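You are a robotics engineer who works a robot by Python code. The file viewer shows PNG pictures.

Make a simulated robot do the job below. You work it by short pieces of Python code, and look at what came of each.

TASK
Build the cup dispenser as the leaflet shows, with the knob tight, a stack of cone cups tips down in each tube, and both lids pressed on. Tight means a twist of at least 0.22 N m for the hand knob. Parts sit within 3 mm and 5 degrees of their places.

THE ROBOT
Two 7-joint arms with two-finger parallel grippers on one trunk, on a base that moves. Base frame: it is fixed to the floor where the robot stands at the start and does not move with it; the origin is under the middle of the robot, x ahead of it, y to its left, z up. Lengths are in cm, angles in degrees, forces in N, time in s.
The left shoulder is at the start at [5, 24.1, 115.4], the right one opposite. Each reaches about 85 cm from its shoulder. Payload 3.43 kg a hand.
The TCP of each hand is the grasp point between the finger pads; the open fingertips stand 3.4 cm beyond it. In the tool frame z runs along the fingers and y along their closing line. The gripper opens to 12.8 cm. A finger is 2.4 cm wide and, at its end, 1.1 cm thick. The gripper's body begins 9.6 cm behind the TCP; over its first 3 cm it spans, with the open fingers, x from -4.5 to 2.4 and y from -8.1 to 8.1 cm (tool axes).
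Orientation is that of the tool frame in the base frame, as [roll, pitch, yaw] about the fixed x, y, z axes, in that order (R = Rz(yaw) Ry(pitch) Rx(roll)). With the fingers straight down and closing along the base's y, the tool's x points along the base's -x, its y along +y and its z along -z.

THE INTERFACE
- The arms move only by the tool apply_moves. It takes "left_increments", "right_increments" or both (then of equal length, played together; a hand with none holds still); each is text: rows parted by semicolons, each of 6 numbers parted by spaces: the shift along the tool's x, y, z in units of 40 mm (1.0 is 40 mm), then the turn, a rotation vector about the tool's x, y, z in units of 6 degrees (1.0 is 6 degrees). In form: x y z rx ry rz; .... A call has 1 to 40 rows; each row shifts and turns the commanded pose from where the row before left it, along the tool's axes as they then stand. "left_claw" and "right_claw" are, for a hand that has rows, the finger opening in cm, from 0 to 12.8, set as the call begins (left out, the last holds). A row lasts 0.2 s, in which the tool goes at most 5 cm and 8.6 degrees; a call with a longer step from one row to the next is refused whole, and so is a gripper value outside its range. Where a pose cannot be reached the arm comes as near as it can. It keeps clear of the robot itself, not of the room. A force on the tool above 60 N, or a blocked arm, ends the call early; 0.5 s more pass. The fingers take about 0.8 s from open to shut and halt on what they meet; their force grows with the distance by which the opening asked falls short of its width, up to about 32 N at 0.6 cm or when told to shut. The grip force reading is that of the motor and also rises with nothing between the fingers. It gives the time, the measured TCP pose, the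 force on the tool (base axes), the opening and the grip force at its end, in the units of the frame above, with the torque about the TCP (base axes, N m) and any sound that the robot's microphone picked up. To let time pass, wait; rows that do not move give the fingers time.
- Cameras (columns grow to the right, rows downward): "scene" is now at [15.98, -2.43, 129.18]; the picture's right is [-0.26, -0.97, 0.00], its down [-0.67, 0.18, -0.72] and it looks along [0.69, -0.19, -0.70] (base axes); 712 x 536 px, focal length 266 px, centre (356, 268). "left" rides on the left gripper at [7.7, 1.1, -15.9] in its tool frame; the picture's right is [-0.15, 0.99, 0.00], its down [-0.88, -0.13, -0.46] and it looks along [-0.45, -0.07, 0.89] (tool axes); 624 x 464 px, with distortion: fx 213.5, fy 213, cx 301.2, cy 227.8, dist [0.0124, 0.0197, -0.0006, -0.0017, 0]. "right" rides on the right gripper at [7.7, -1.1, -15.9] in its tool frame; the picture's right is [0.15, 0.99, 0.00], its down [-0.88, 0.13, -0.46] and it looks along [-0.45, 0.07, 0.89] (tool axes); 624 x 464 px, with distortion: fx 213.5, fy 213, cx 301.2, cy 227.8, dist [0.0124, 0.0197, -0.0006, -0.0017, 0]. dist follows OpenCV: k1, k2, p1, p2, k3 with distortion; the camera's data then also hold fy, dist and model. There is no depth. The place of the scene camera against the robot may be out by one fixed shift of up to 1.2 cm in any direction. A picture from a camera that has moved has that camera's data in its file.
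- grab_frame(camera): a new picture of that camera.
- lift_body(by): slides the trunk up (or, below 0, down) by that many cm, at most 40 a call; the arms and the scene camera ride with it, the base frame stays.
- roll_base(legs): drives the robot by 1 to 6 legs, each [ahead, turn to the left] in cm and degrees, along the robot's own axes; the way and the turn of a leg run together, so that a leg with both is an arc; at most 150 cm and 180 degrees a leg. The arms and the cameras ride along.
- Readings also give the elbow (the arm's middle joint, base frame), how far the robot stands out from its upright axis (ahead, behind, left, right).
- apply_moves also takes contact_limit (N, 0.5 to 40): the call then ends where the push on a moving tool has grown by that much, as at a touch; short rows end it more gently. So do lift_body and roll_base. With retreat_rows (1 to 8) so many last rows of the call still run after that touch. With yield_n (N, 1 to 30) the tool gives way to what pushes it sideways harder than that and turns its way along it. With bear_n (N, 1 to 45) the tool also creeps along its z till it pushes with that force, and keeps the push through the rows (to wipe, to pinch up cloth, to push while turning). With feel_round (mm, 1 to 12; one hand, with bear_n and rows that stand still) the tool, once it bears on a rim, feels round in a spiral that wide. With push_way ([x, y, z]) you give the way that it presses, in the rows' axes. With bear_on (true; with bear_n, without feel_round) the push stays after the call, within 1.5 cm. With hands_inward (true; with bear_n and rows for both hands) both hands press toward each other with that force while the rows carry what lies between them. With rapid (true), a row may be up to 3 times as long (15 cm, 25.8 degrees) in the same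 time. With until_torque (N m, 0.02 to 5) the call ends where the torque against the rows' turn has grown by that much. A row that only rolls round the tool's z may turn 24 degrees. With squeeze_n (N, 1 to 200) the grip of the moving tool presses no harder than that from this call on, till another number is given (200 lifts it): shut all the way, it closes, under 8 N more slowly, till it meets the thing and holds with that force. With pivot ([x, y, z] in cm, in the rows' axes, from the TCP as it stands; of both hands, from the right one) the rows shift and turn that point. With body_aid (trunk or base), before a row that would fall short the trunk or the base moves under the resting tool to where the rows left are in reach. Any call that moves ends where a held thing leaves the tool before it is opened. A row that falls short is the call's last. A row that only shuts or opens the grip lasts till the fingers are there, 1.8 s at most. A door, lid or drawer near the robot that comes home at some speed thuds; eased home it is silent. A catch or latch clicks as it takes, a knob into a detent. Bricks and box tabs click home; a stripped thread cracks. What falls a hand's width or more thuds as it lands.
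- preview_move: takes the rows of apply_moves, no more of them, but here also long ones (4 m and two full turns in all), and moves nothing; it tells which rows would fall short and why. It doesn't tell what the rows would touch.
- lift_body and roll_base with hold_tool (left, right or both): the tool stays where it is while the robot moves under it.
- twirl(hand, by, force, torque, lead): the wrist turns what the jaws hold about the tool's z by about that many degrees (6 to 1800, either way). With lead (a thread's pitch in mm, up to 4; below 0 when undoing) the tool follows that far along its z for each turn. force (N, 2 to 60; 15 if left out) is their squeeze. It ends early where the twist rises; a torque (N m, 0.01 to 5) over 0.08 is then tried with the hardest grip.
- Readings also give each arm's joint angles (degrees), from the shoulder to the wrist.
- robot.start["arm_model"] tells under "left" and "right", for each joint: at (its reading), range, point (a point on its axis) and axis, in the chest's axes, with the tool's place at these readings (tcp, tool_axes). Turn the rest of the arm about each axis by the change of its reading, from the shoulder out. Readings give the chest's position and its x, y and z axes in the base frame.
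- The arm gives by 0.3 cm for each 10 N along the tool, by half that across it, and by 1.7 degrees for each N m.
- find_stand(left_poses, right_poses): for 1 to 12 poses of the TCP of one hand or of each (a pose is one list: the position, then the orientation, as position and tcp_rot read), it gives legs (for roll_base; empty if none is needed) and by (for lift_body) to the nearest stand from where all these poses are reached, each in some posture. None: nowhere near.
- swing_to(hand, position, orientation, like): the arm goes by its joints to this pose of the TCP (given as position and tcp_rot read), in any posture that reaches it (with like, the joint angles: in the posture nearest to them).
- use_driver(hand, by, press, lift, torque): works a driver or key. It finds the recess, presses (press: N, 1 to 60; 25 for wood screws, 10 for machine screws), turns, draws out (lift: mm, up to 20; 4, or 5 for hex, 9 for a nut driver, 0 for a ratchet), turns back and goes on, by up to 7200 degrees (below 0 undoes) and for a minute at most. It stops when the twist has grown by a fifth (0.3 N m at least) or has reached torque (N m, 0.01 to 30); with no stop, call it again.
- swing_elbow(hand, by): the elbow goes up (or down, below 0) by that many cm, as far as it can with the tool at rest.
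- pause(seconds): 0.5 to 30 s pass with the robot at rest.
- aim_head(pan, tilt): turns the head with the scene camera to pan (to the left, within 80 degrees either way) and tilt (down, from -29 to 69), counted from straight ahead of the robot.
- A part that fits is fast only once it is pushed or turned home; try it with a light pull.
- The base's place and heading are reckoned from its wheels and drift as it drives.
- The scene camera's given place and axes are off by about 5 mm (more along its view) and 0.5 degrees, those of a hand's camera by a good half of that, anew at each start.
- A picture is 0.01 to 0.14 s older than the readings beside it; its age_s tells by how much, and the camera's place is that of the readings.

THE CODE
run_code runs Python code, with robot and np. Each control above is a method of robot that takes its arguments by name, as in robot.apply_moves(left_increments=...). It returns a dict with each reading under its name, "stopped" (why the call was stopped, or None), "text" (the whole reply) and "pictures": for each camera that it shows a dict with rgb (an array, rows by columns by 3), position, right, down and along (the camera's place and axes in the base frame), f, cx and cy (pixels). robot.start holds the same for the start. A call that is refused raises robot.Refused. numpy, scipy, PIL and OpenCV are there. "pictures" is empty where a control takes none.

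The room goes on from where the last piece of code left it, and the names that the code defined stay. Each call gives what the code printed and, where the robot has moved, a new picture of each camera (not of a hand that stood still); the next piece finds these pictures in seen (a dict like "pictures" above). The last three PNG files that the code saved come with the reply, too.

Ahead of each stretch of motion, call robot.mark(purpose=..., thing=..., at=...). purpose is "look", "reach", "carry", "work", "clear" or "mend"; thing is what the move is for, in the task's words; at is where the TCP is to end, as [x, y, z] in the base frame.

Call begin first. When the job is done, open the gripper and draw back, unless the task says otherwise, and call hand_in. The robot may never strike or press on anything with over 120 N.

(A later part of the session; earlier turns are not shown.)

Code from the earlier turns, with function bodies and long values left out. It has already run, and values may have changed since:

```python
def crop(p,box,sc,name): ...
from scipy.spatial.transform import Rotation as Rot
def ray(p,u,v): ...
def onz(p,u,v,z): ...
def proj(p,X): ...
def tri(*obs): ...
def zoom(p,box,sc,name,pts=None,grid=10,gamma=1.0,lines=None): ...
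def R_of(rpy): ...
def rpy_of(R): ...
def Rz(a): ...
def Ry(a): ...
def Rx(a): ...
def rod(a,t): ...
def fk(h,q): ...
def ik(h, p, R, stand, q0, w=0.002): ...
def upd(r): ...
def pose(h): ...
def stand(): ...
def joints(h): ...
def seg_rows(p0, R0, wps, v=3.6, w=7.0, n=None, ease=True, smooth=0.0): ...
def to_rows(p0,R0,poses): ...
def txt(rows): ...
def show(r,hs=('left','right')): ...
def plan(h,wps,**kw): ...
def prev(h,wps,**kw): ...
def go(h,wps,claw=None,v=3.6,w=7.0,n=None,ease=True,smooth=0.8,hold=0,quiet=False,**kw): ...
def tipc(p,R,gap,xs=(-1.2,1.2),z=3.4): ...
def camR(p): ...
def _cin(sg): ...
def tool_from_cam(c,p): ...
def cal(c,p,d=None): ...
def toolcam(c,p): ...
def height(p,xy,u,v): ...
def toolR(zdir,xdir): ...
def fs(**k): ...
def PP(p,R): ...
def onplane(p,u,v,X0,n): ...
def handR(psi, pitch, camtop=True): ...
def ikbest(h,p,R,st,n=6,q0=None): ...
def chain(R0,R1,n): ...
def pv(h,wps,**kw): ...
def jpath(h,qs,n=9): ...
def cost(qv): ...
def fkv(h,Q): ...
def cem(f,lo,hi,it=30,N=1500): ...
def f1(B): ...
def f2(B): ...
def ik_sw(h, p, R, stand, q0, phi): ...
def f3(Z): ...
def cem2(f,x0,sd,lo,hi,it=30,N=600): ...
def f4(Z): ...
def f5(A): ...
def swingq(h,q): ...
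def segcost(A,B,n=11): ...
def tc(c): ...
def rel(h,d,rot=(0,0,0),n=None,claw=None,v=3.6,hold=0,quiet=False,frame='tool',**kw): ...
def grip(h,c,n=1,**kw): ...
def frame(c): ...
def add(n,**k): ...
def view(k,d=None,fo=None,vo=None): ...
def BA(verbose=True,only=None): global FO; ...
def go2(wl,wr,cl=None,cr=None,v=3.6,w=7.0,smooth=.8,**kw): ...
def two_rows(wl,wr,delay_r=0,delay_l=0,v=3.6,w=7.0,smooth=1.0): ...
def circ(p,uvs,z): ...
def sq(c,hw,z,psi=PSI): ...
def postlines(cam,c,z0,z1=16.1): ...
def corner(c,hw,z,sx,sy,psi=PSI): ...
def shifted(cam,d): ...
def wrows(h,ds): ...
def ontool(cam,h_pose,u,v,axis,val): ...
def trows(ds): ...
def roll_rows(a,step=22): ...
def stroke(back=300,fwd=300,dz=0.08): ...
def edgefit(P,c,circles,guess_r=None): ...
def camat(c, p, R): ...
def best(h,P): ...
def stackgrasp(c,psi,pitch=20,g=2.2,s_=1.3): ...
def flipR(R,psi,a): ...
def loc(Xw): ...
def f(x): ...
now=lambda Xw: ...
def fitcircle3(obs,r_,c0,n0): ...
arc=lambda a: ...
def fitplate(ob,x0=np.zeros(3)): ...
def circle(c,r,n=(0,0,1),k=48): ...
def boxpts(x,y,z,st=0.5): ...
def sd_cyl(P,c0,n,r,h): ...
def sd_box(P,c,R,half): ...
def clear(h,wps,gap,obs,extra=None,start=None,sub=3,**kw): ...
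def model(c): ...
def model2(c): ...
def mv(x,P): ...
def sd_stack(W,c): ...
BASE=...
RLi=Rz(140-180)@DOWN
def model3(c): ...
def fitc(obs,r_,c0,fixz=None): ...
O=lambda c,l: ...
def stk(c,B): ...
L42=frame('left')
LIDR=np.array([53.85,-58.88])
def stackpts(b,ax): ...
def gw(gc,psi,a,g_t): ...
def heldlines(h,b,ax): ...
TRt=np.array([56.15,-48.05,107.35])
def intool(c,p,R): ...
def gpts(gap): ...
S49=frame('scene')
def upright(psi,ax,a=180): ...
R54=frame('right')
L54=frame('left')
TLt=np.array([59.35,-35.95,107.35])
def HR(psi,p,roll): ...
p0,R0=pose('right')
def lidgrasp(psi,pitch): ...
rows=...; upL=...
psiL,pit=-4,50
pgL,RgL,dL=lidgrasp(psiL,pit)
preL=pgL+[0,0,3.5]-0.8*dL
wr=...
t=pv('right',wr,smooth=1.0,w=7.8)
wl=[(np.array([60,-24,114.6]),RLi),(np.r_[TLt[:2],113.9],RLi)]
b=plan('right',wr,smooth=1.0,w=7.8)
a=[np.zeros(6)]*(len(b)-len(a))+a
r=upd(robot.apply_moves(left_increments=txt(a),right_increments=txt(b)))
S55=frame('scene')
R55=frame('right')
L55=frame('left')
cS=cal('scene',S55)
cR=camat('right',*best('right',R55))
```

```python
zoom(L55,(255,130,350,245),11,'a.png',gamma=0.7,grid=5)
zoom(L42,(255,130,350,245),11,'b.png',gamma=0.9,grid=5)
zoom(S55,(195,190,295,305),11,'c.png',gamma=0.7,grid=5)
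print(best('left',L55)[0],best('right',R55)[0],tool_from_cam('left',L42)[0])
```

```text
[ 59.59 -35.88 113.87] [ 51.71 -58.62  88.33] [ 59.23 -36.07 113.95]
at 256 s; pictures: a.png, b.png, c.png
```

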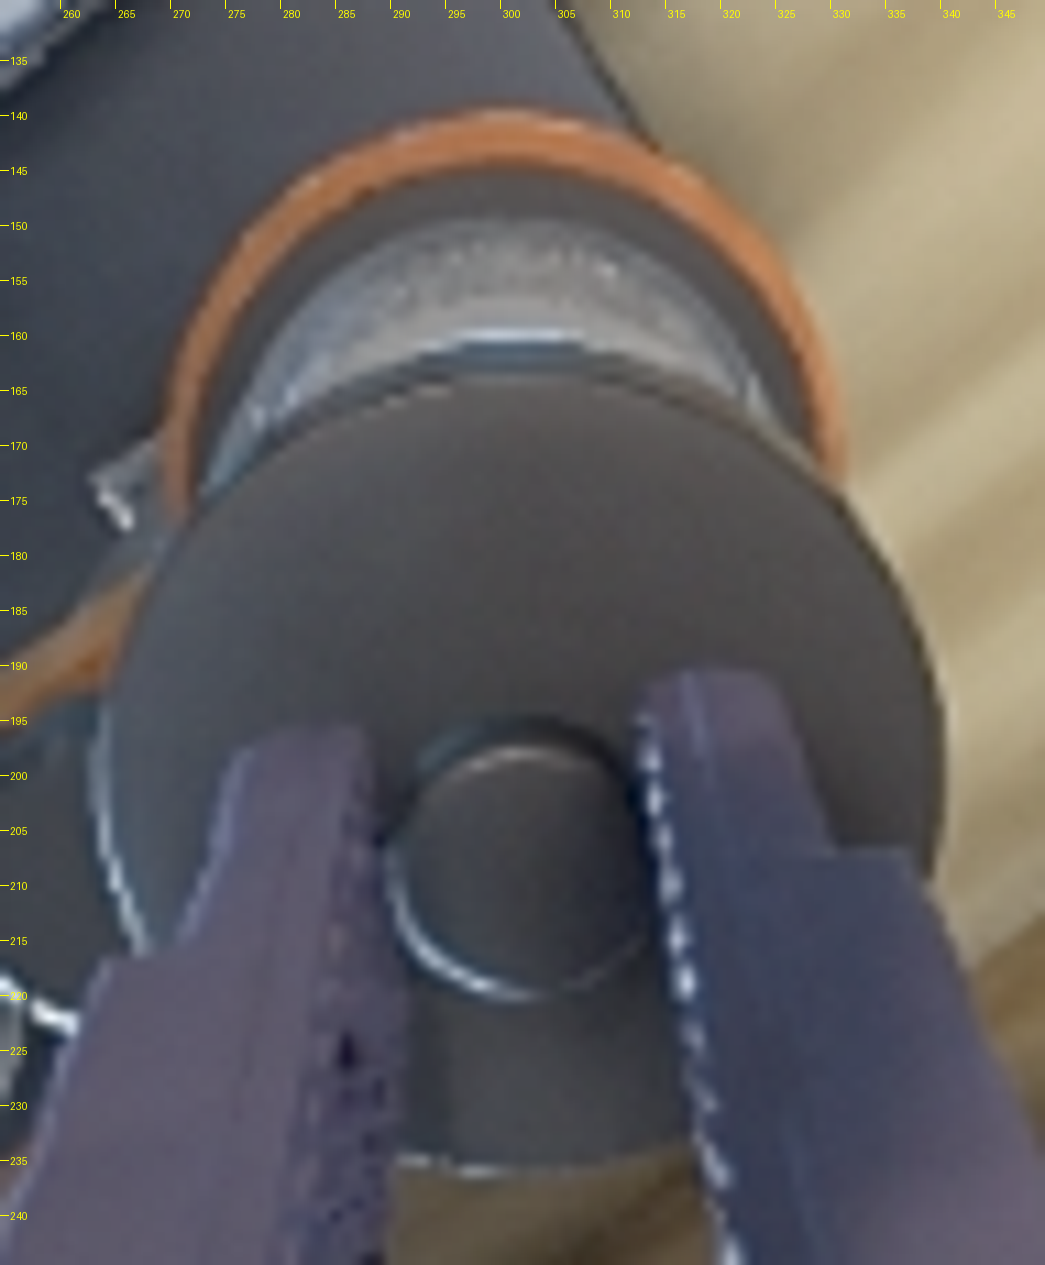

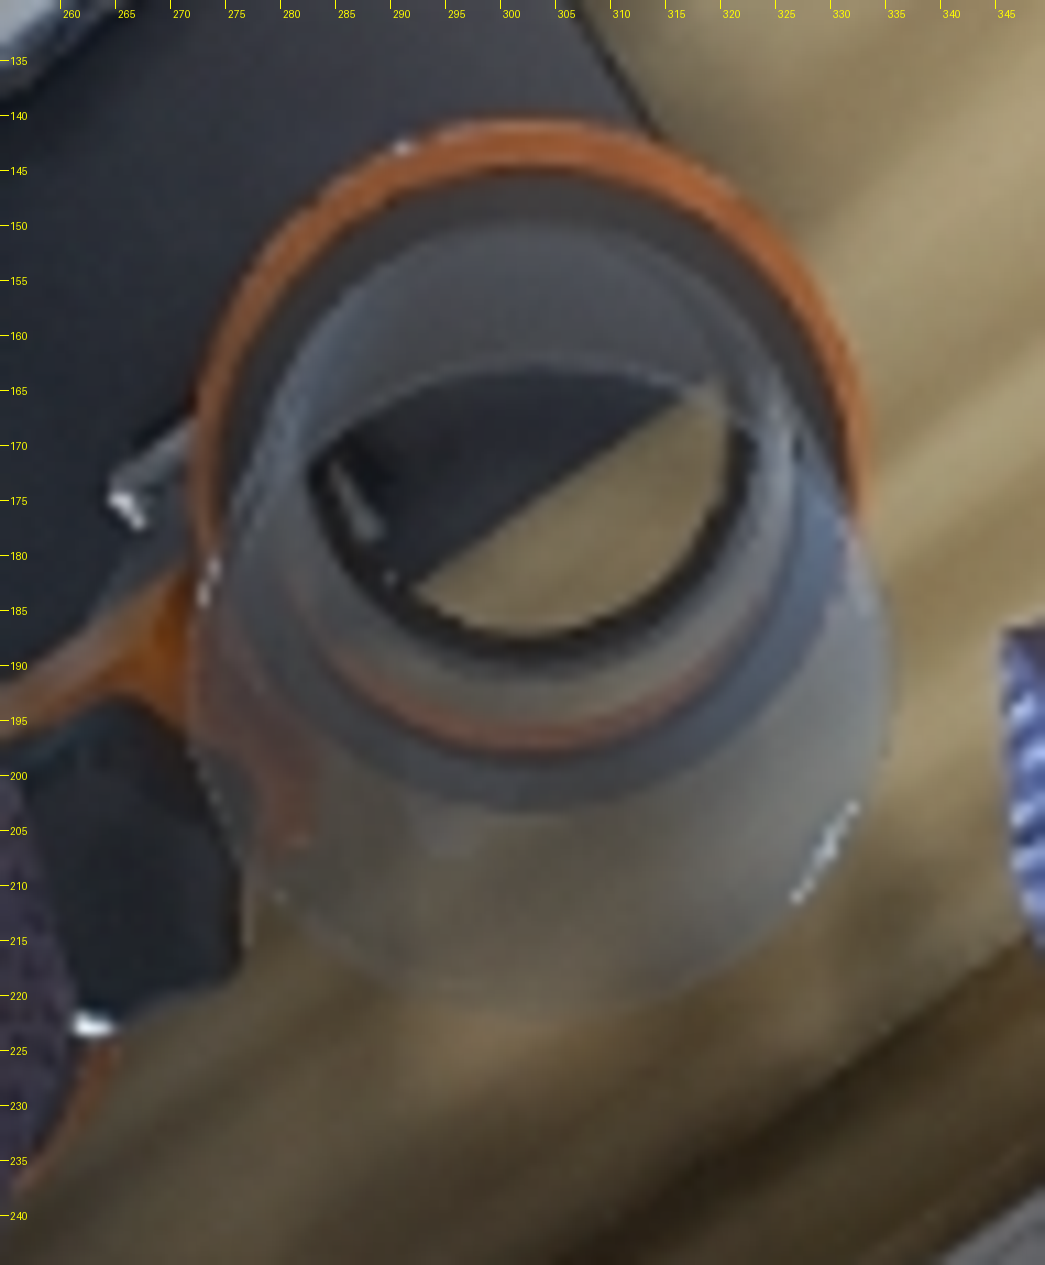

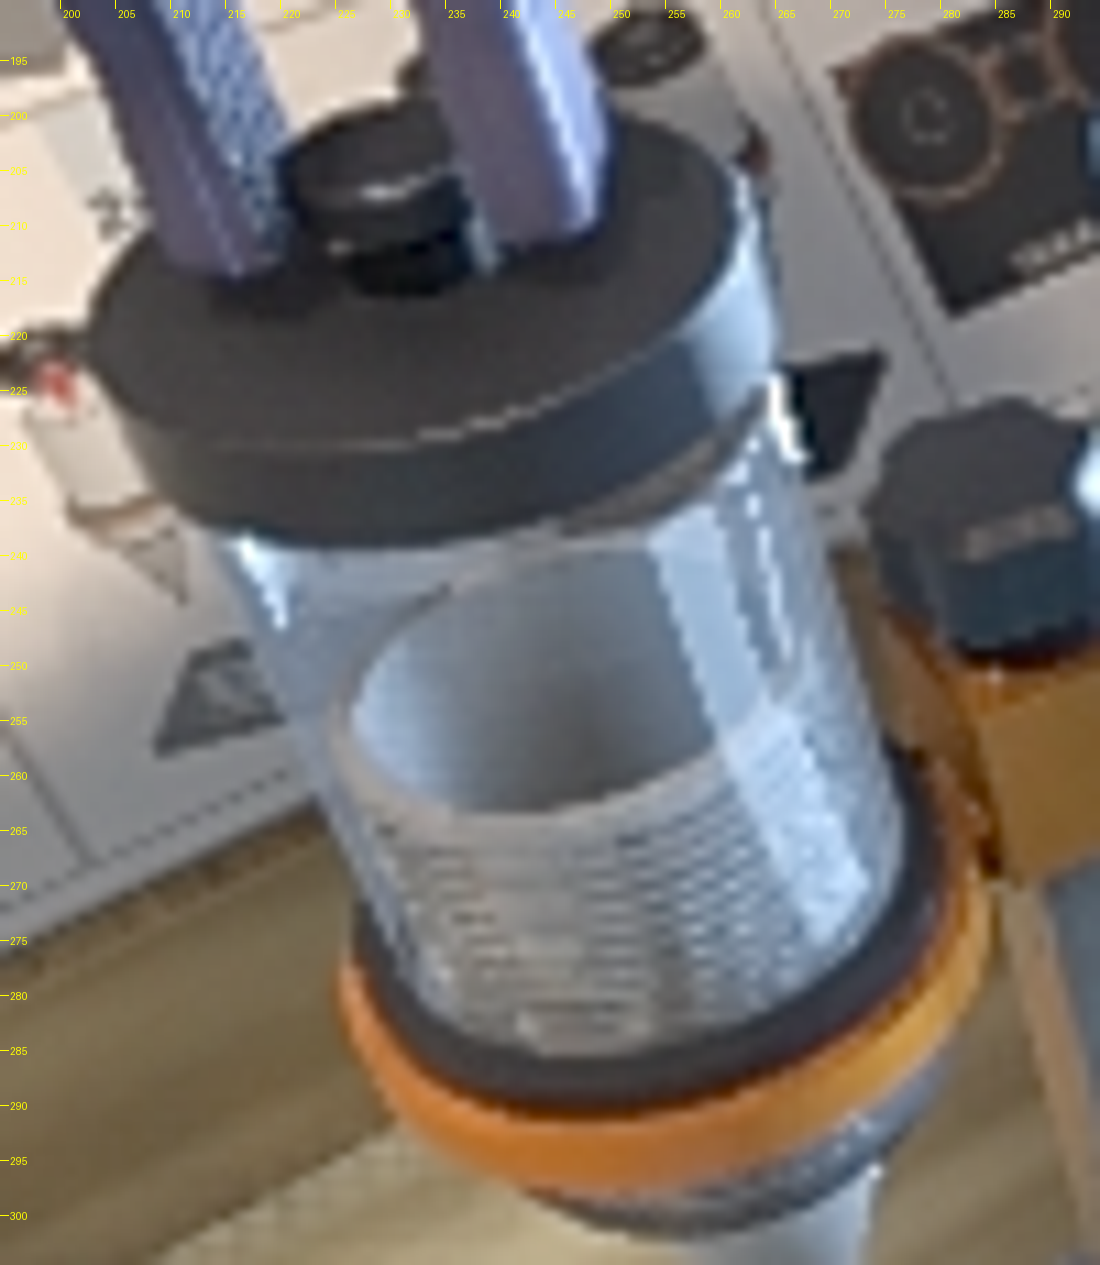

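```python
T=tc('left')
rim42=[(271.8,191),(274.5,203),(280,212),(290,219),(304,222.3),(318,219),(328,210.5),(334,200),(335.8,190),(333,179),(303,161.5),(290,165),(318,165)]
col42=[(274.7,172),(276.5,161),(283,152.5),(292,147),(303,145),(314,147.3),(323,153.5),(329,162),(331.5,172)]
col55=[(272.3,172),(274,161),(280,152.3),(289,146.5),(300,144.2),(311,146.3),(320,152.2),(326,160),(329,170)]
lid55=[(263,201),(272,177),(282,169),(292,165),(302,163.7),(313,165),(324,170),(333,178),(338.5,188),(340.7,199),(339.3,209),(266.8,215),(292,235.3),(303,236.3),(315,234)]
print('rim42',circ(T,rim42,113.85-107.35),fitc(O(T,rim42),3.5,[0,0,6.5]))
print('col42',circ(T,col42,113.85-99.4),'col55',circ(T,col55,113.87-99.4))
print('lid',[circ(T,lid55,z) for z in(3.6,3.75,3.9)])
print('knob',circ(T,[(290,209),(293,216.5),(302,220.5),(311,217),(302,196.8),(295,199.5),(309,199.5)],2.1))
# scene
lidS=[(202.8,220),(206,226.3),(215,229.7),(228,230),(240,227.5),(250,223.3),(258,217),(261.7,208),(258,202.5),(206,213)]
lidSb=[(207,232),(212,237),(220,239),(230,239.3),(241,237.5),(252,233),(260,228),(264.7,221)]
for z in(110.0,110.15,110.3): print(z,'lid top scene',circ(cS,lidS,z),'bottom',circ(cS,lidSb,z-1.2))
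pl,Rl=best('left',L55)
cS42=cal('scene',S49)
rimS=[(212.8,235),(215,241),(224,245),(234,245.5),(246,242.5),(258,236.5),(265,229),(266.3,224),(262,218),(250,215),(236,216.5),(224,221.5),(216,228)]
print('rim scene S49',circ(cS42,rimS,107.35))
zoom(S49,(195,190,295,305),11,'c.png',gamma=0.9,grid=5,pts=rimS)
```

```text
rim42 (array([0.01, 0.23]), 3.4, 0.06) (array([-0.19,  0.21,  7.12]), np.float64(0.06))
col42 (array([0.09, 0.19]), 4.02, 0.07) col55 (array([ 0.24, -0.12]), 4.01, 0.05)
lid [(array([0.1 , 0.03]), 3.69, 0.03), (array([0.05, 0.02]), 3.72, 0.03), (array([-0.01,  0.02]), 3.75, 0.03)]
knob (array([0.09, 0.05]), 1.12, 0.04)
110.0 lid top scene (array([ 59.21, -36.04]), 3.67, 0.07) bottom (array([ 59.01, -35.96]), 3.77, 0.04)
110.15 lid top scene (array([ 58.96, -35.94]), 3.65, 0.07) bottom (array([ 58.78, -35.86]), 3.74, 0.04)
110.3 lid top scene (array([ 58.71, -35.84]), 3.62, 0.07) bottom (array([ 58.54, -35.76]), 3.71, 0.04)
rim scene S49 (array([ 59.54, -36.31]), 3.54, 0.12)
at 256 s; pictures: c.png
```

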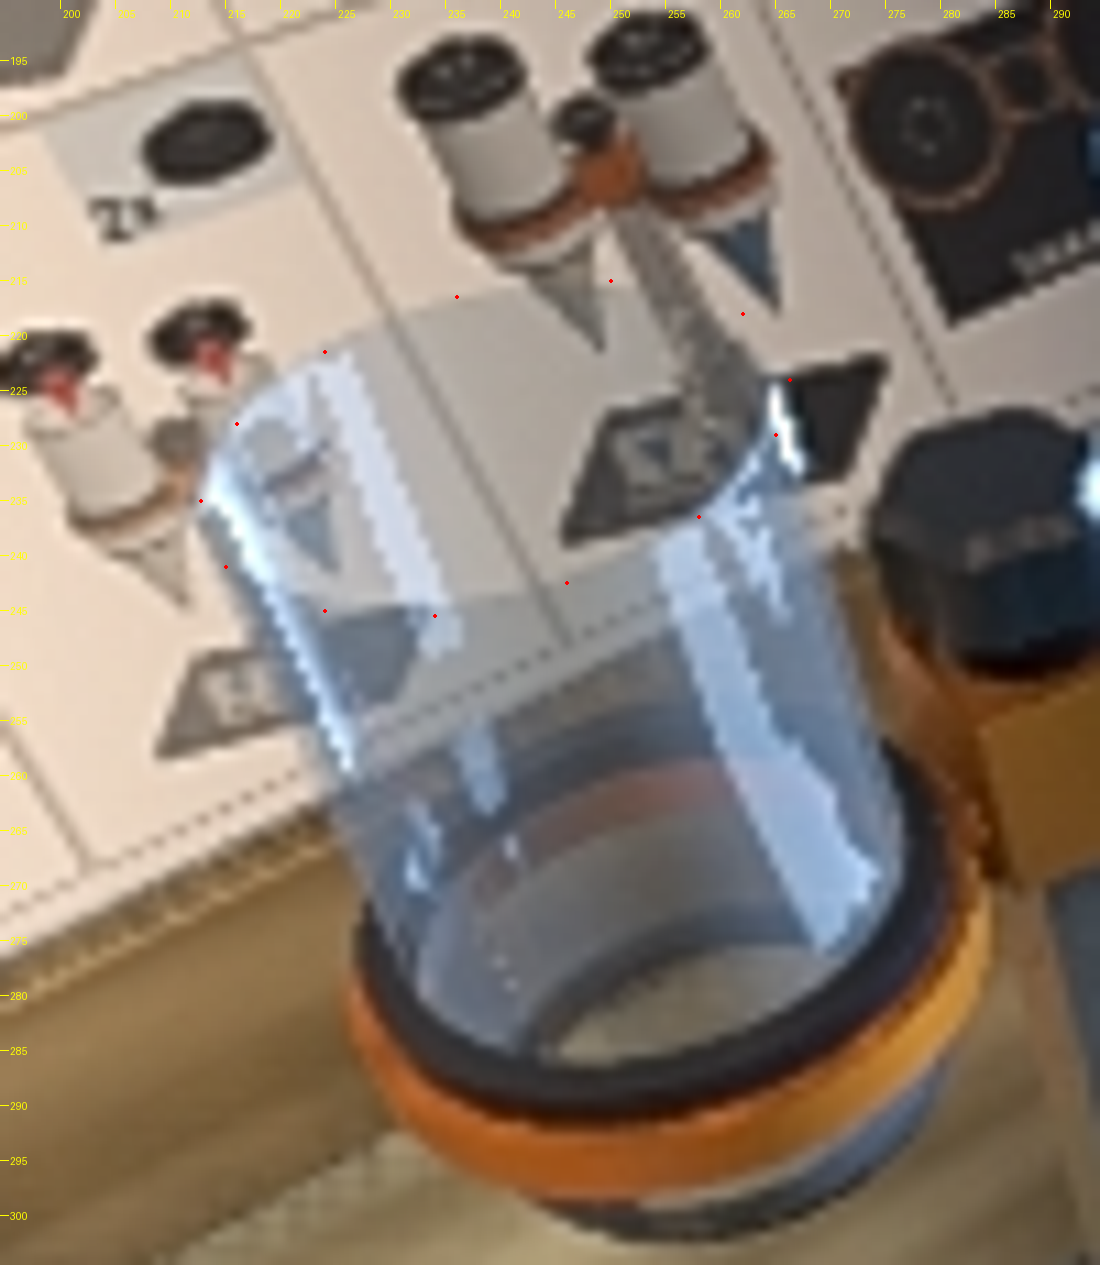

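```python
lr=[(261.5,222),(266,206),(273,198.5),(285,192.7),(297,191.7),(310,195),(321,203.5),(327.7,216),(328.7,226),(324,241),(313,251),(298,255.5),(284,254),(275,250.5),(265,239)]
c_,r_,e_=circ(cR,lr,81.15); print(c_,r_,e_); LIDR=np.array(c_)
pgL,RgL,dL=lidgrasp(psiL,pit); prb,Rrb=best('right',R55); dr=pgL+[0,0,0.05]-prb; print(dr)
ds=[(-0.08,-0.02,-0.3),(-0.07,-0.02,-0.5),(0,0,-0.4),(0,0,-0.3),(0,0,-0.25),(0,0,-0.25),(0,0,-0.25),(0,0,-0.25),(0,0,-0.25)]
rs=[dr*x for x in(.2,.3,.3,.2)]+[np.zeros(3)]*5
robot.mark(purpose='carry',thing='left lid (right hand reaches the right lid)',at=(pose('left')[0]+[-0.15,-0.04,-2.6]).tolist())
r=upd(robot.apply_moves(left_increments=txt(wrows('left',ds)),right_increments=txt(wrows('right',rs)),right_claw=4.2,contact_limit=4,squeeze_n=200)); show(r)
S56=frame('scene');R56=frame('right');L56=frame('left')
cS=cal('scene',S56); cR=camat('right',*best('right',R56)); cL=camat('left',*best('left',L56))
zoom(S56,(195,190,295,305),9,'a.png',gamma=0.7)
zoom(L56,(255,130,350,245),9,'b.png',gamma=0.7)
zoom(R56,(220,150,380,290),7,'c.png',gamma=0.5,lines=[proj(cR,circle(np.r_[LIDR,81.15],3.75)),proj(cR,circle(np.r_[LIDR,82.85],1.15))])
```

```text
[ 53.85 -58.56] 3.9 0.08
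[ 0.57  0.17 -3.55]
t 257.9 stopped: stopped in row 6 (right hand): the force on the tool changed by as much as was asked; the commanded pose now lies on the row's line, as far along as the tool got
left [59.12, -35.71, 112.46] [180.0, 0.0, 140.0] F [0.1, -0.8, 0.3] T [0.02, -0.01, 0.01] gap 2.18 29.7 q [116.2, 13.0, -92.0, 69.3, -67.2, 102.4, -126.2] elb [59.45, -6.48, 128.43]
right [52.26, -58.48, 84.94] [180.0, -40.3, -3.9] F [-0.5, -0.1, 1.3] T [0.0, 0.01, 0.01] gap 4.16 0.1 q [75.1, 52.2, -93.6, 103.7, 56.1, -41.1, -146.9] elb [8.58, -64.33, 109.97]
   left joints allow a turn about the tool's z of : [50.0, -320.0]
   right joints allow a turn about the tool's z of : [360.0, -70.0]
   stops so far : 1, the hardest at 65 N
   stopped in row 6 (right hand) : the force on the tool changed by as much as was asked; the commanded pose now lies on the row's line, as far along as the tool got
   stand [15.99, -11.12, -35.6] [15.96, -11.37, 115.38]
at 258 s; pictures: scene, right, left, a.png, b.png, c.png
```

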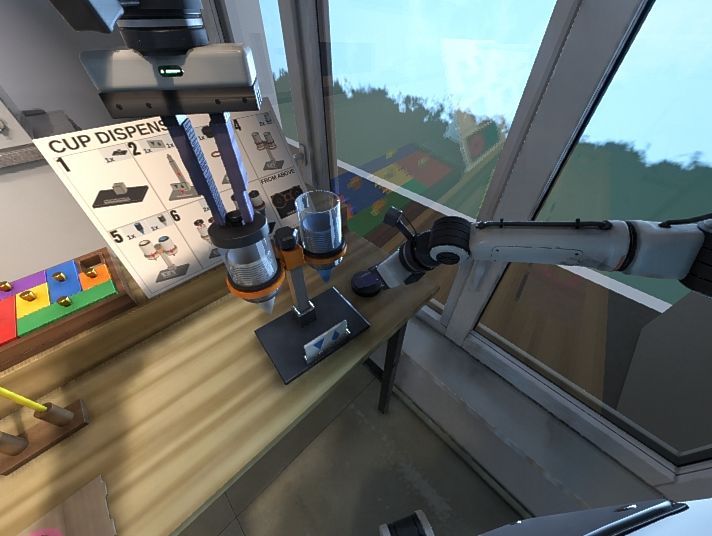

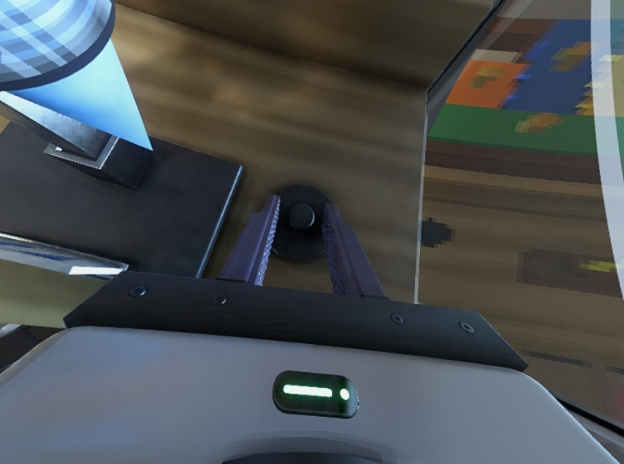

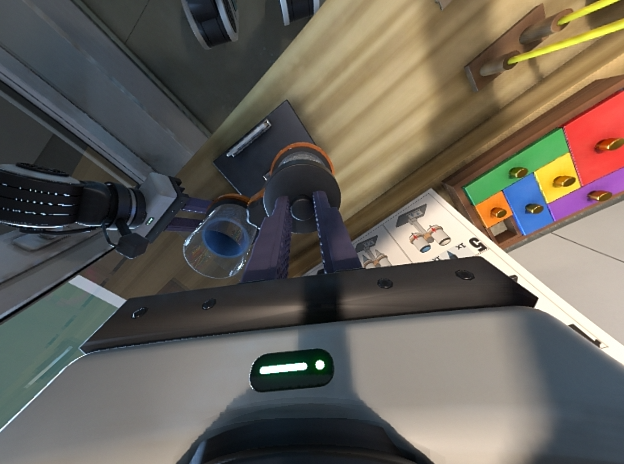

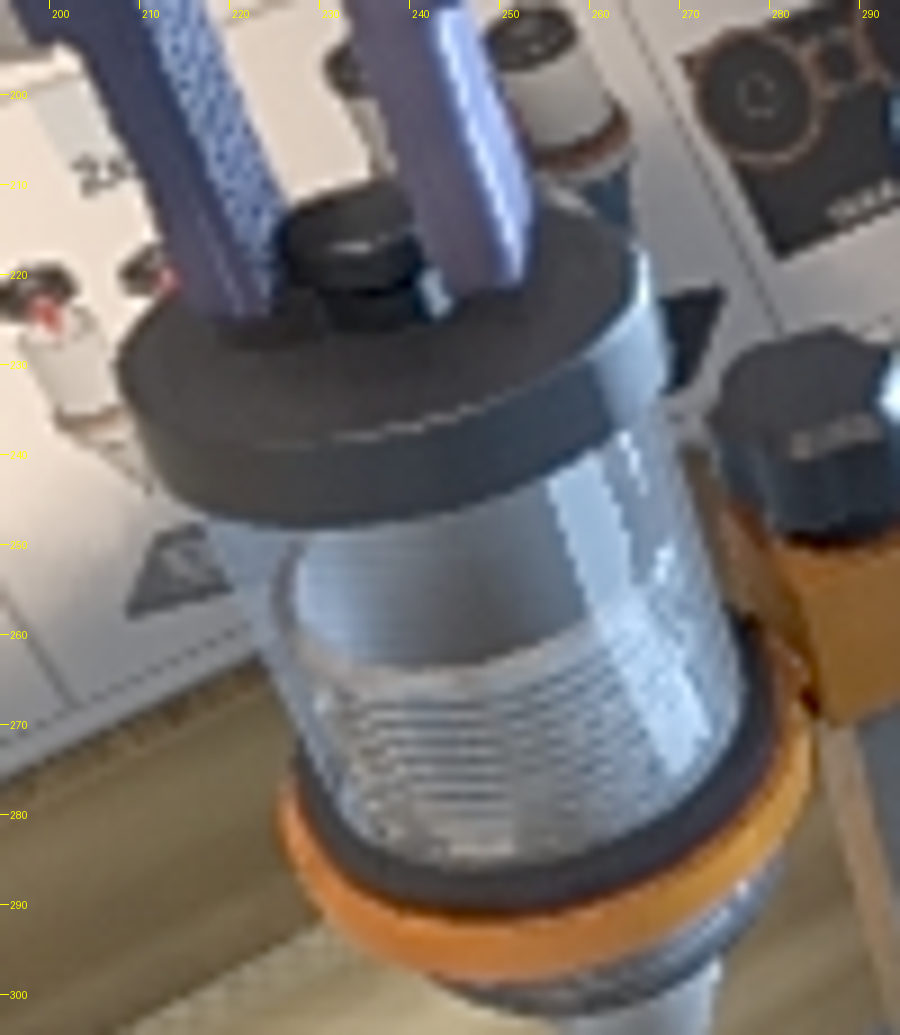

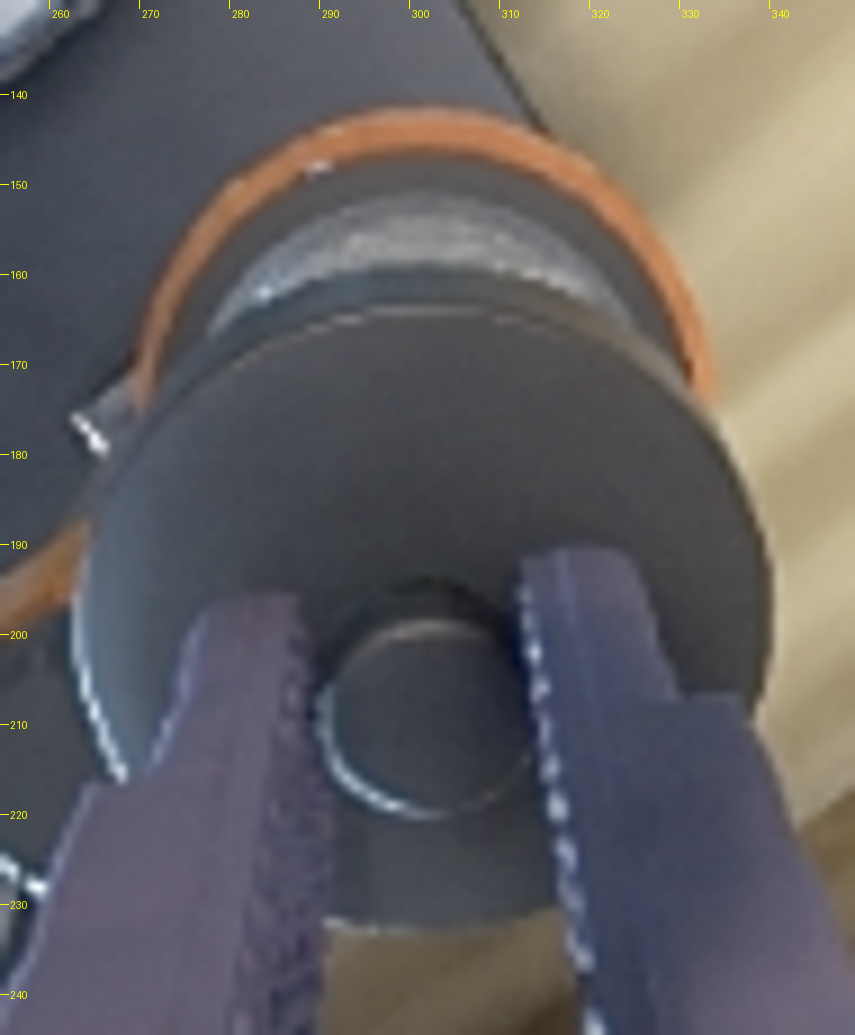

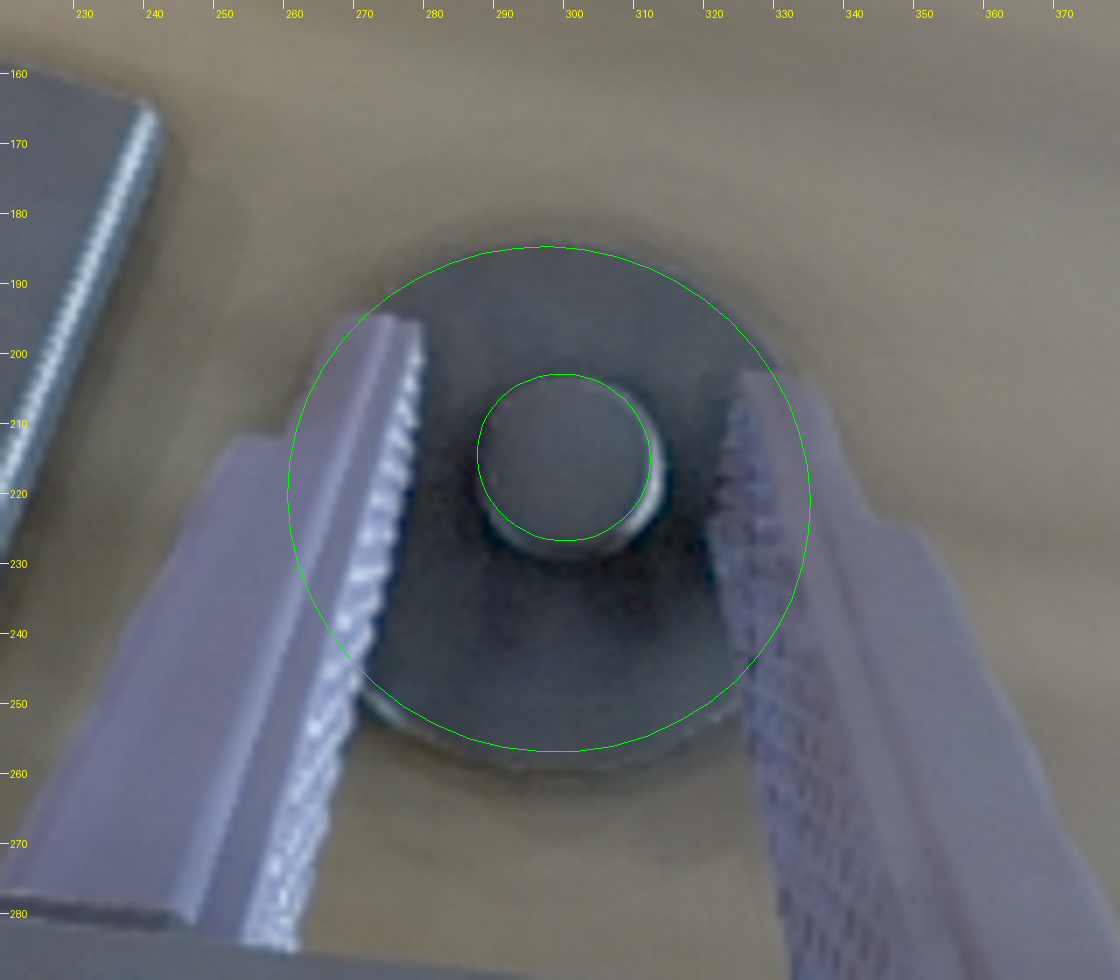

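```python
lid56=[(262.7,200),(272,176.5),(282,168.5),(292,165),(302,163.8),(313,165.3),(324,170),(333,177.5),(338.5,187),(340.6,197),(338.8,208),(268,215.5),(291,231.8),(303,233.3),(316,230.8)]
lidS56=[(207.6,230),(210,235),(218,238.5),(229,238.7),(241,236),(253,231.3),(261.5,225.5),(265,219),(263,214.5),(257,212),(210,225),(214,221.8)]
pl,Rl=best('left',L56); print(pl,pose('left')[0],tool_from_cam('left',L56)[0])
for r_ in(3.7,3.8):
    print('now',fitcircle3(O(cL,lid56)+O(cS,lidS56),r_,[59.2,-35.8,108.7],[0,0,1]))
    print('before',fitcircle3(O(camat('left',*best('left',L55)),lid55)+O(cal('scene',S55),lidS),r_,[59.2,-35.8,110],[0,0,1]))
    print('hand only now',fitcircle3(O(cL,lid56),r_,[59.2,-35.8,108.7],[-.05,.05,1]),'scene only',fitcircle3(O(cS,lidS56),r_,[59.2,-35.8,108.7],[0,0,1]),'scene before',fitcircle3(O(cal('scene',S55),lidS),r_,[59.2,-35.8,110],[0,0,1]))
col56=[(271.7,173),(274.5,162),(281,154),(291,148.5),(302,146.5),(313,148.5),(322,154),(329,163),(331.7,173)]
print('collar',circ(T,col56,pl[2]-99.4),circ(cL,col56,99.4))
zoom(S56,(195,200,295,270),13,'a.png',gamma=0.6,pts=lidS56,grid=5)
zoom(L56,(255,130,350,245),10,'b.png',gamma=0.6,pts=lid56+col56,grid=5)
```

```text
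[ 59.27 -35.85 112.44] [ 59.12 -35.71 112.46] [ 59.43 -35.99 112.42]
now (array([ 59.18, -35.88, 108.43]), array([ 0.1 , -0.03,  0.99]), np.float64(0.2))
before (array([ 59.16, -35.81, 109.96]), array([ 0.04, -0.01,  1.  ]), np.float64(0.36))
hand only now (array([ 59.15, -35.71, 108.82]), array([ 0.09, -0.09,  0.99]), np.float64(0.02)) scene only (array([ 59.01, -35.95, 108.51]), array([ 0.1 , -0.04,  0.99]), np.float64(0.06)) scene before (array([ 59.35, -36.1 , 109.92]), array([0.01, 0.02, 1.  ]), np.float64(0.02))
now (array([ 59.24, -35.92, 108.36]), array([ 0.13, -0.05,  0.99]), np.float64(0.25))
before (array([ 59.23, -35.85, 109.88]), array([ 0.07, -0.03,  1.  ]), np.float64(0.36))
hand only now (array([ 59.28, -35.86, 108.29]), array([ 0.09, -0.09,  0.99]), np.float64(0.02)) scene only (array([ 59.85, -36.31, 107.96]), array([ 0.1 , -0.04,  0.99]), np.float64(0.06)) scene before (array([ 60.2 , -36.46, 109.4 ]), array([0.01, 0.02, 1.  ]), np.float64(0.02))
collar (array([0.02, 0.01]), 4.1, 0.05) (array([ 59.26, -35.83]), 4.1, 0.05)
at 258 s; pictures: a.png, b.png
```

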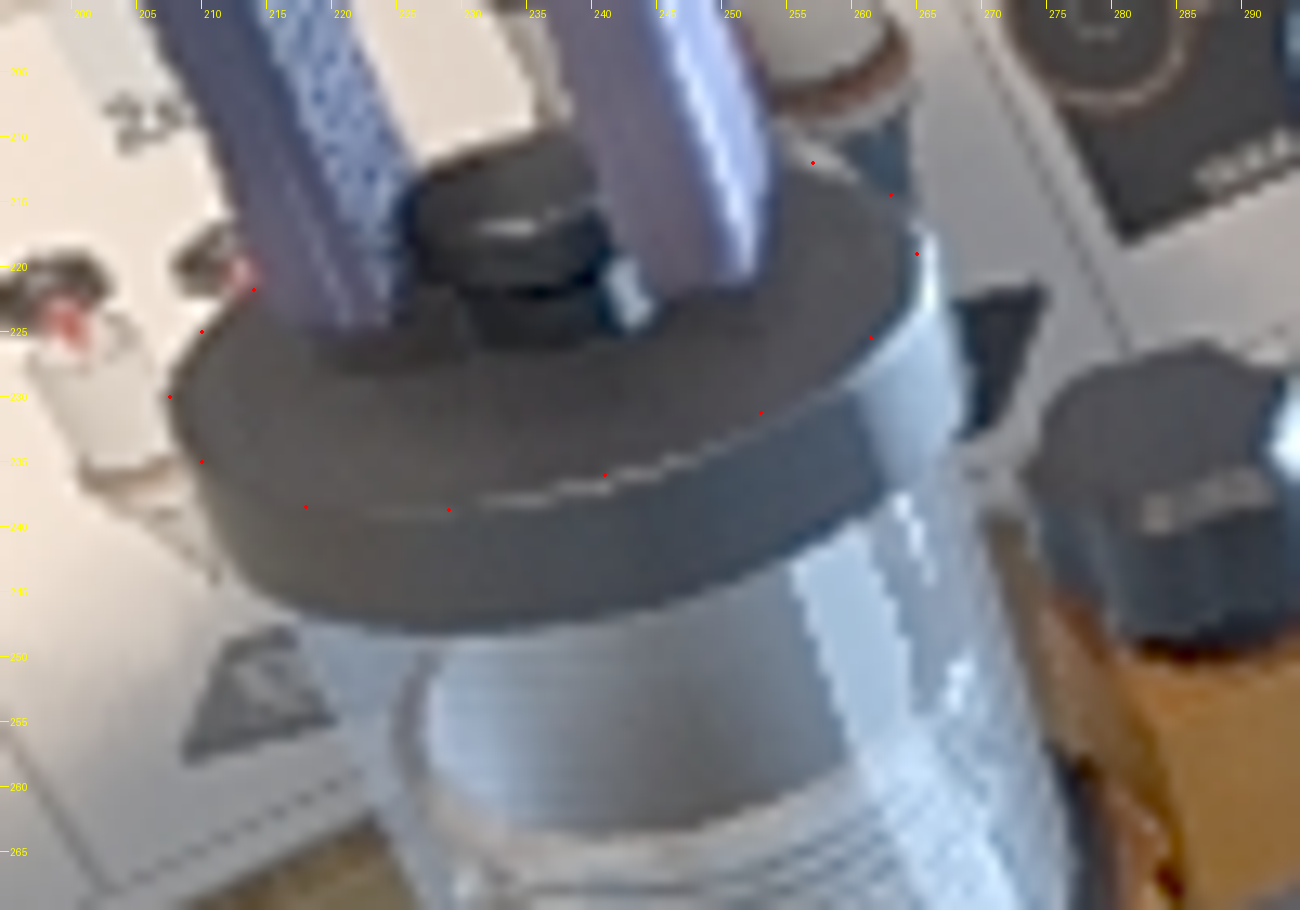

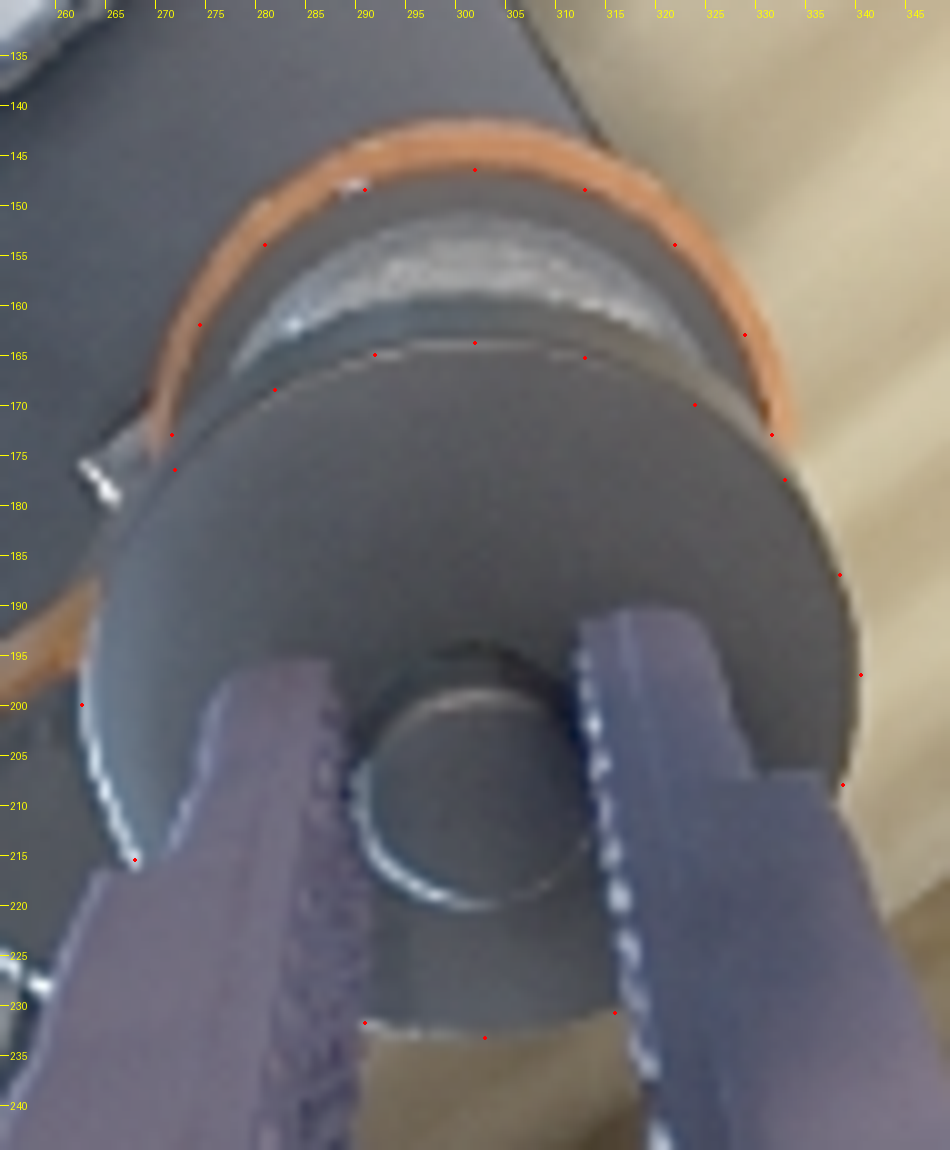

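```python
robot.mark(purpose='work',thing='left lid',at=(pose('left')[0]+[-0.1,0.1,-1.1]).tolist())
r=upd(robot.apply_moves(left_increments=txt(trows([(0.1,0,0.03),(0.07,0,0.1)]+[(0,0,0.15)]*9)),contact_limit=6)); show(r,('left',))
S57=frame('scene');L57=frame('left')
cS=cal('scene',S57); cL=camat('left',*best('left',L57)); print(best('left',L57)[0])
zoom(S57,(195,200,295,310),10,'a.png',gamma=0.6,grid=5)
zoom(L57,(255,130,350,245),10,'b.png',gamma=0.6,grid=5)
```

```text
t 259.9 stopped: stopped in row 8 (left hand): the force on the tool changed by as much as was asked; the commanded pose now lies on the row's line, as far along as the tool got
left [59.25, -35.76, 111.95] [180.0, 0.0, 140.0] F [0.3, 0.1, 1.3] T [0.03, 0.03, 0.03] gap 2.18 29.6 q [115.8, 13.4, -92.0, 70.4, -67.4, 101.9, -125.6] elb [59.54, -6.42, 128.34]
   left joints allow a turn about the tool's z of : [50.0, -320.0]
   heard : snap
   stops so far : 1, the hardest at 65 N
   stopped in row 8 (left hand) : the force on the tool changed by as much as was asked; the commanded pose now lies on the row's line, as far along as the tool got
   stand [15.99, -11.12, -35.6] [15.94, -11.36, 115.37]
[ 59.23 -35.74 111.96]
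at 260 s; pictures: scene, left, a.png, b.png
```

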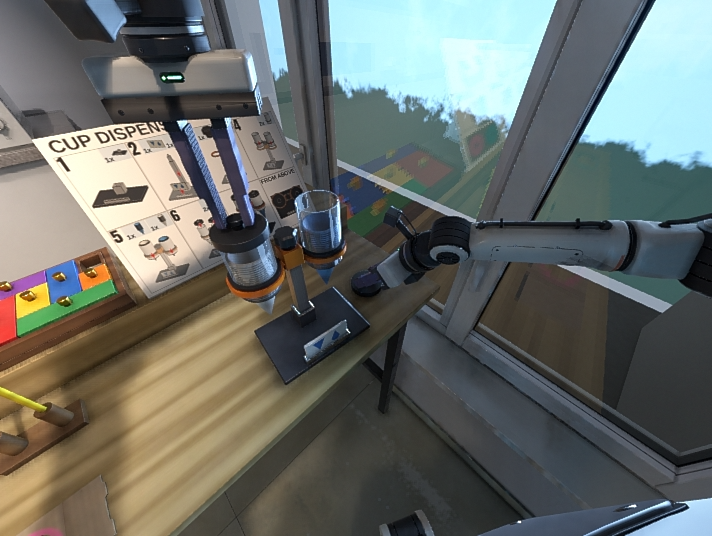

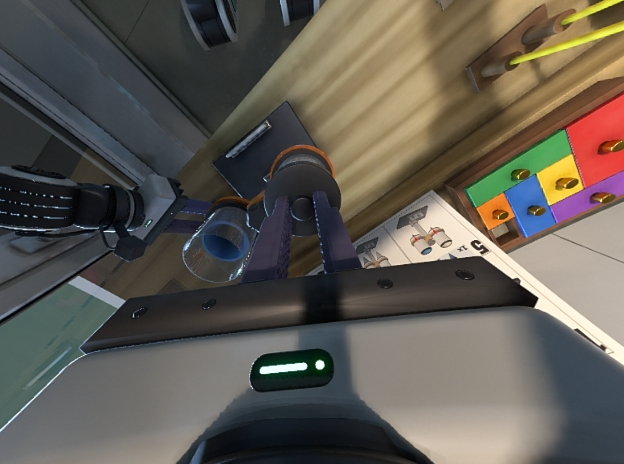

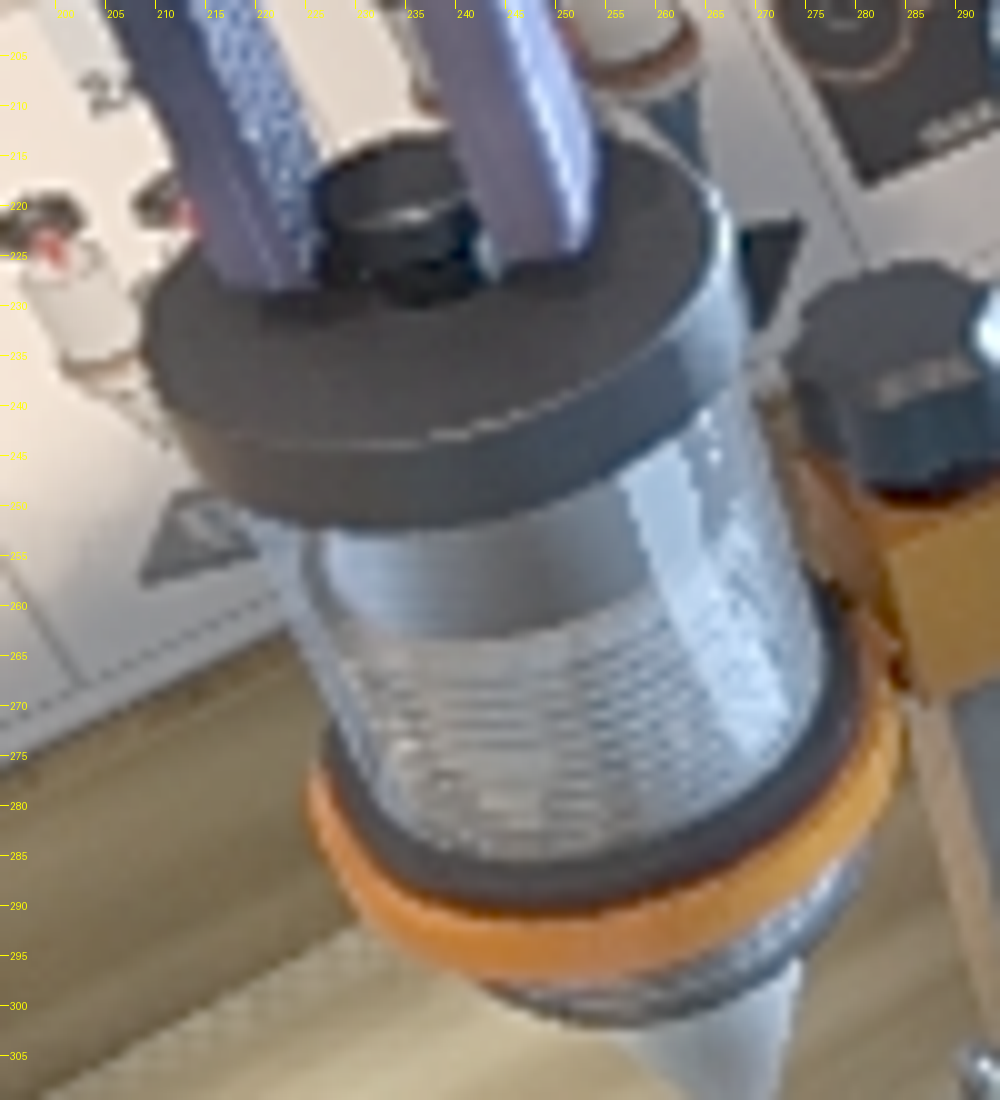

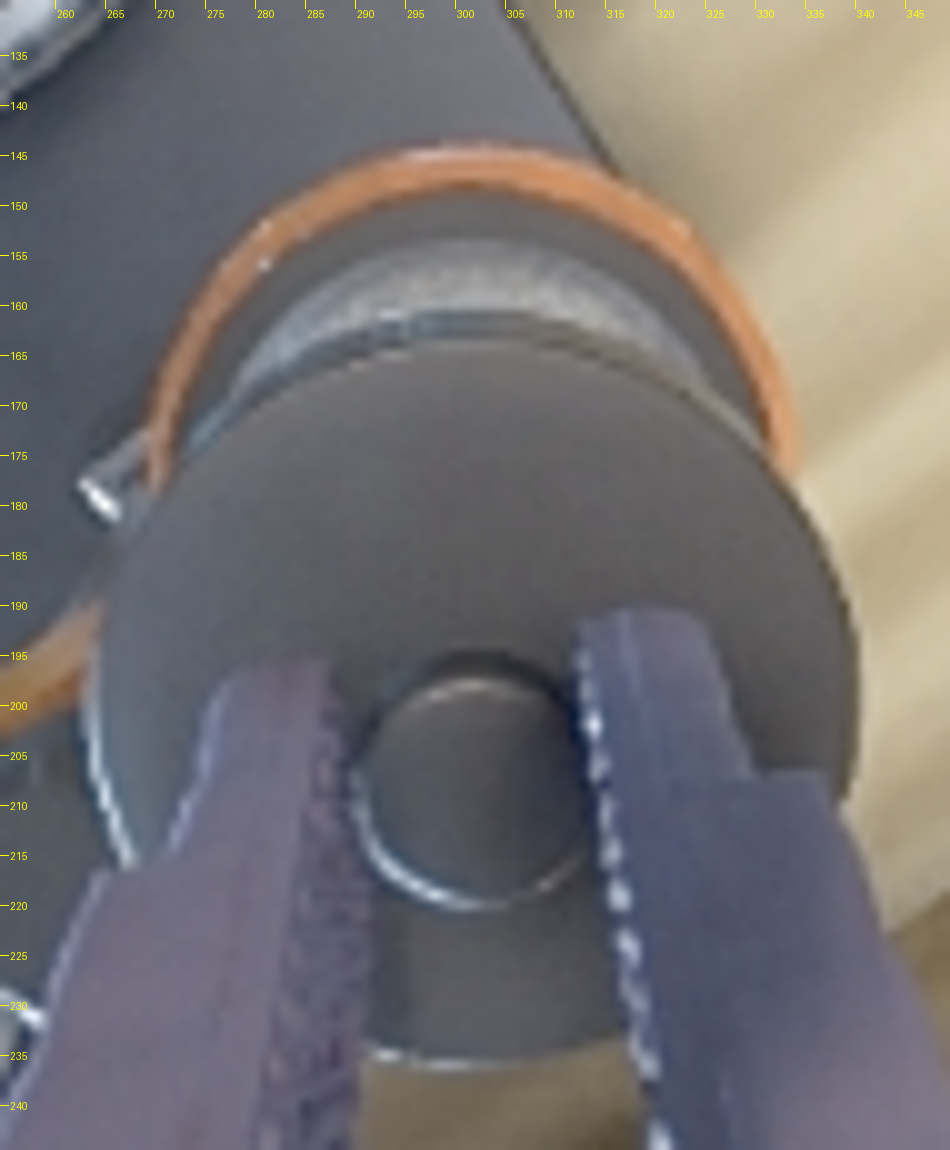

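```python
robot.mark(purpose='work',thing='left lid',at=pose('left')[0].tolist())
r=upd(robot.apply_moves(left_increments=txt(trows([(0,0,0.15)]*4+[(0,0,0)]*2)),contact_limit=14)); show(r,('left',))
S58=frame('scene'); z1=pose('left')[0][2]
r=upd(robot.apply_moves(left_increments=txt(trows([(0,0,-0.35)]*3+[(0,0,0)]*3)))); show(r,('left',))
S59=frame('scene');L59=frame('left')
zoom(S58,(195,190,355,330),7,'a.png',gamma=0.6); zoom(S59,(195,190,355,330),7,'b.png',gamma=0.6)
```

```text
t 261.3 stopped: None
left [59.14, -35.77, 111.91] [-180.0, 0.1, 140.1] F [1.4, 2.3, 11.7] T [0.08, -0.02, 0.02] gap 2.18 29.4 q [115.7, 13.6, -91.9, 70.8, -67.6, 101.8, -125.3] elb [59.94, -6.42, 128.39]
   left_mean force : [0.66, 2.29, 11.94]
   right_mean force : [-0.04, 0.12, -0.06]
   left joints allow a turn about the tool's z of : [50.0, -320.0]
   stops so far : 1, the hardest at 65 N
   stand [15.99, -11.11, -35.6] [15.86, -11.37, 115.23]
t 262.6 stopped: None
left [59.24, -35.74, 112.26] [-179.8, 0.1, 140.0] F [0.0, -0.7, -3.0] T [-0.02, 0.03, -0.01] gap 2.18 29.7 q [116.0, 13.3, -91.6, 69.8, -67.4, 102.5, -125.8] elb [59.49, -6.49, 128.69]
   left_mean force : [0.01, -0.14, -1.69]
   right_mean force : [0.0, 0.3, 0.28]
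   left joints allow a turn about the tool's z of : [50.0, -320.0]
   stops so far : 1, the hardest at 65 N
   stand [15.99, -11.12, -35.6] [15.97, -11.46, 115.22]
at 263 s; pictures: scene, left, a.png, b.png
```

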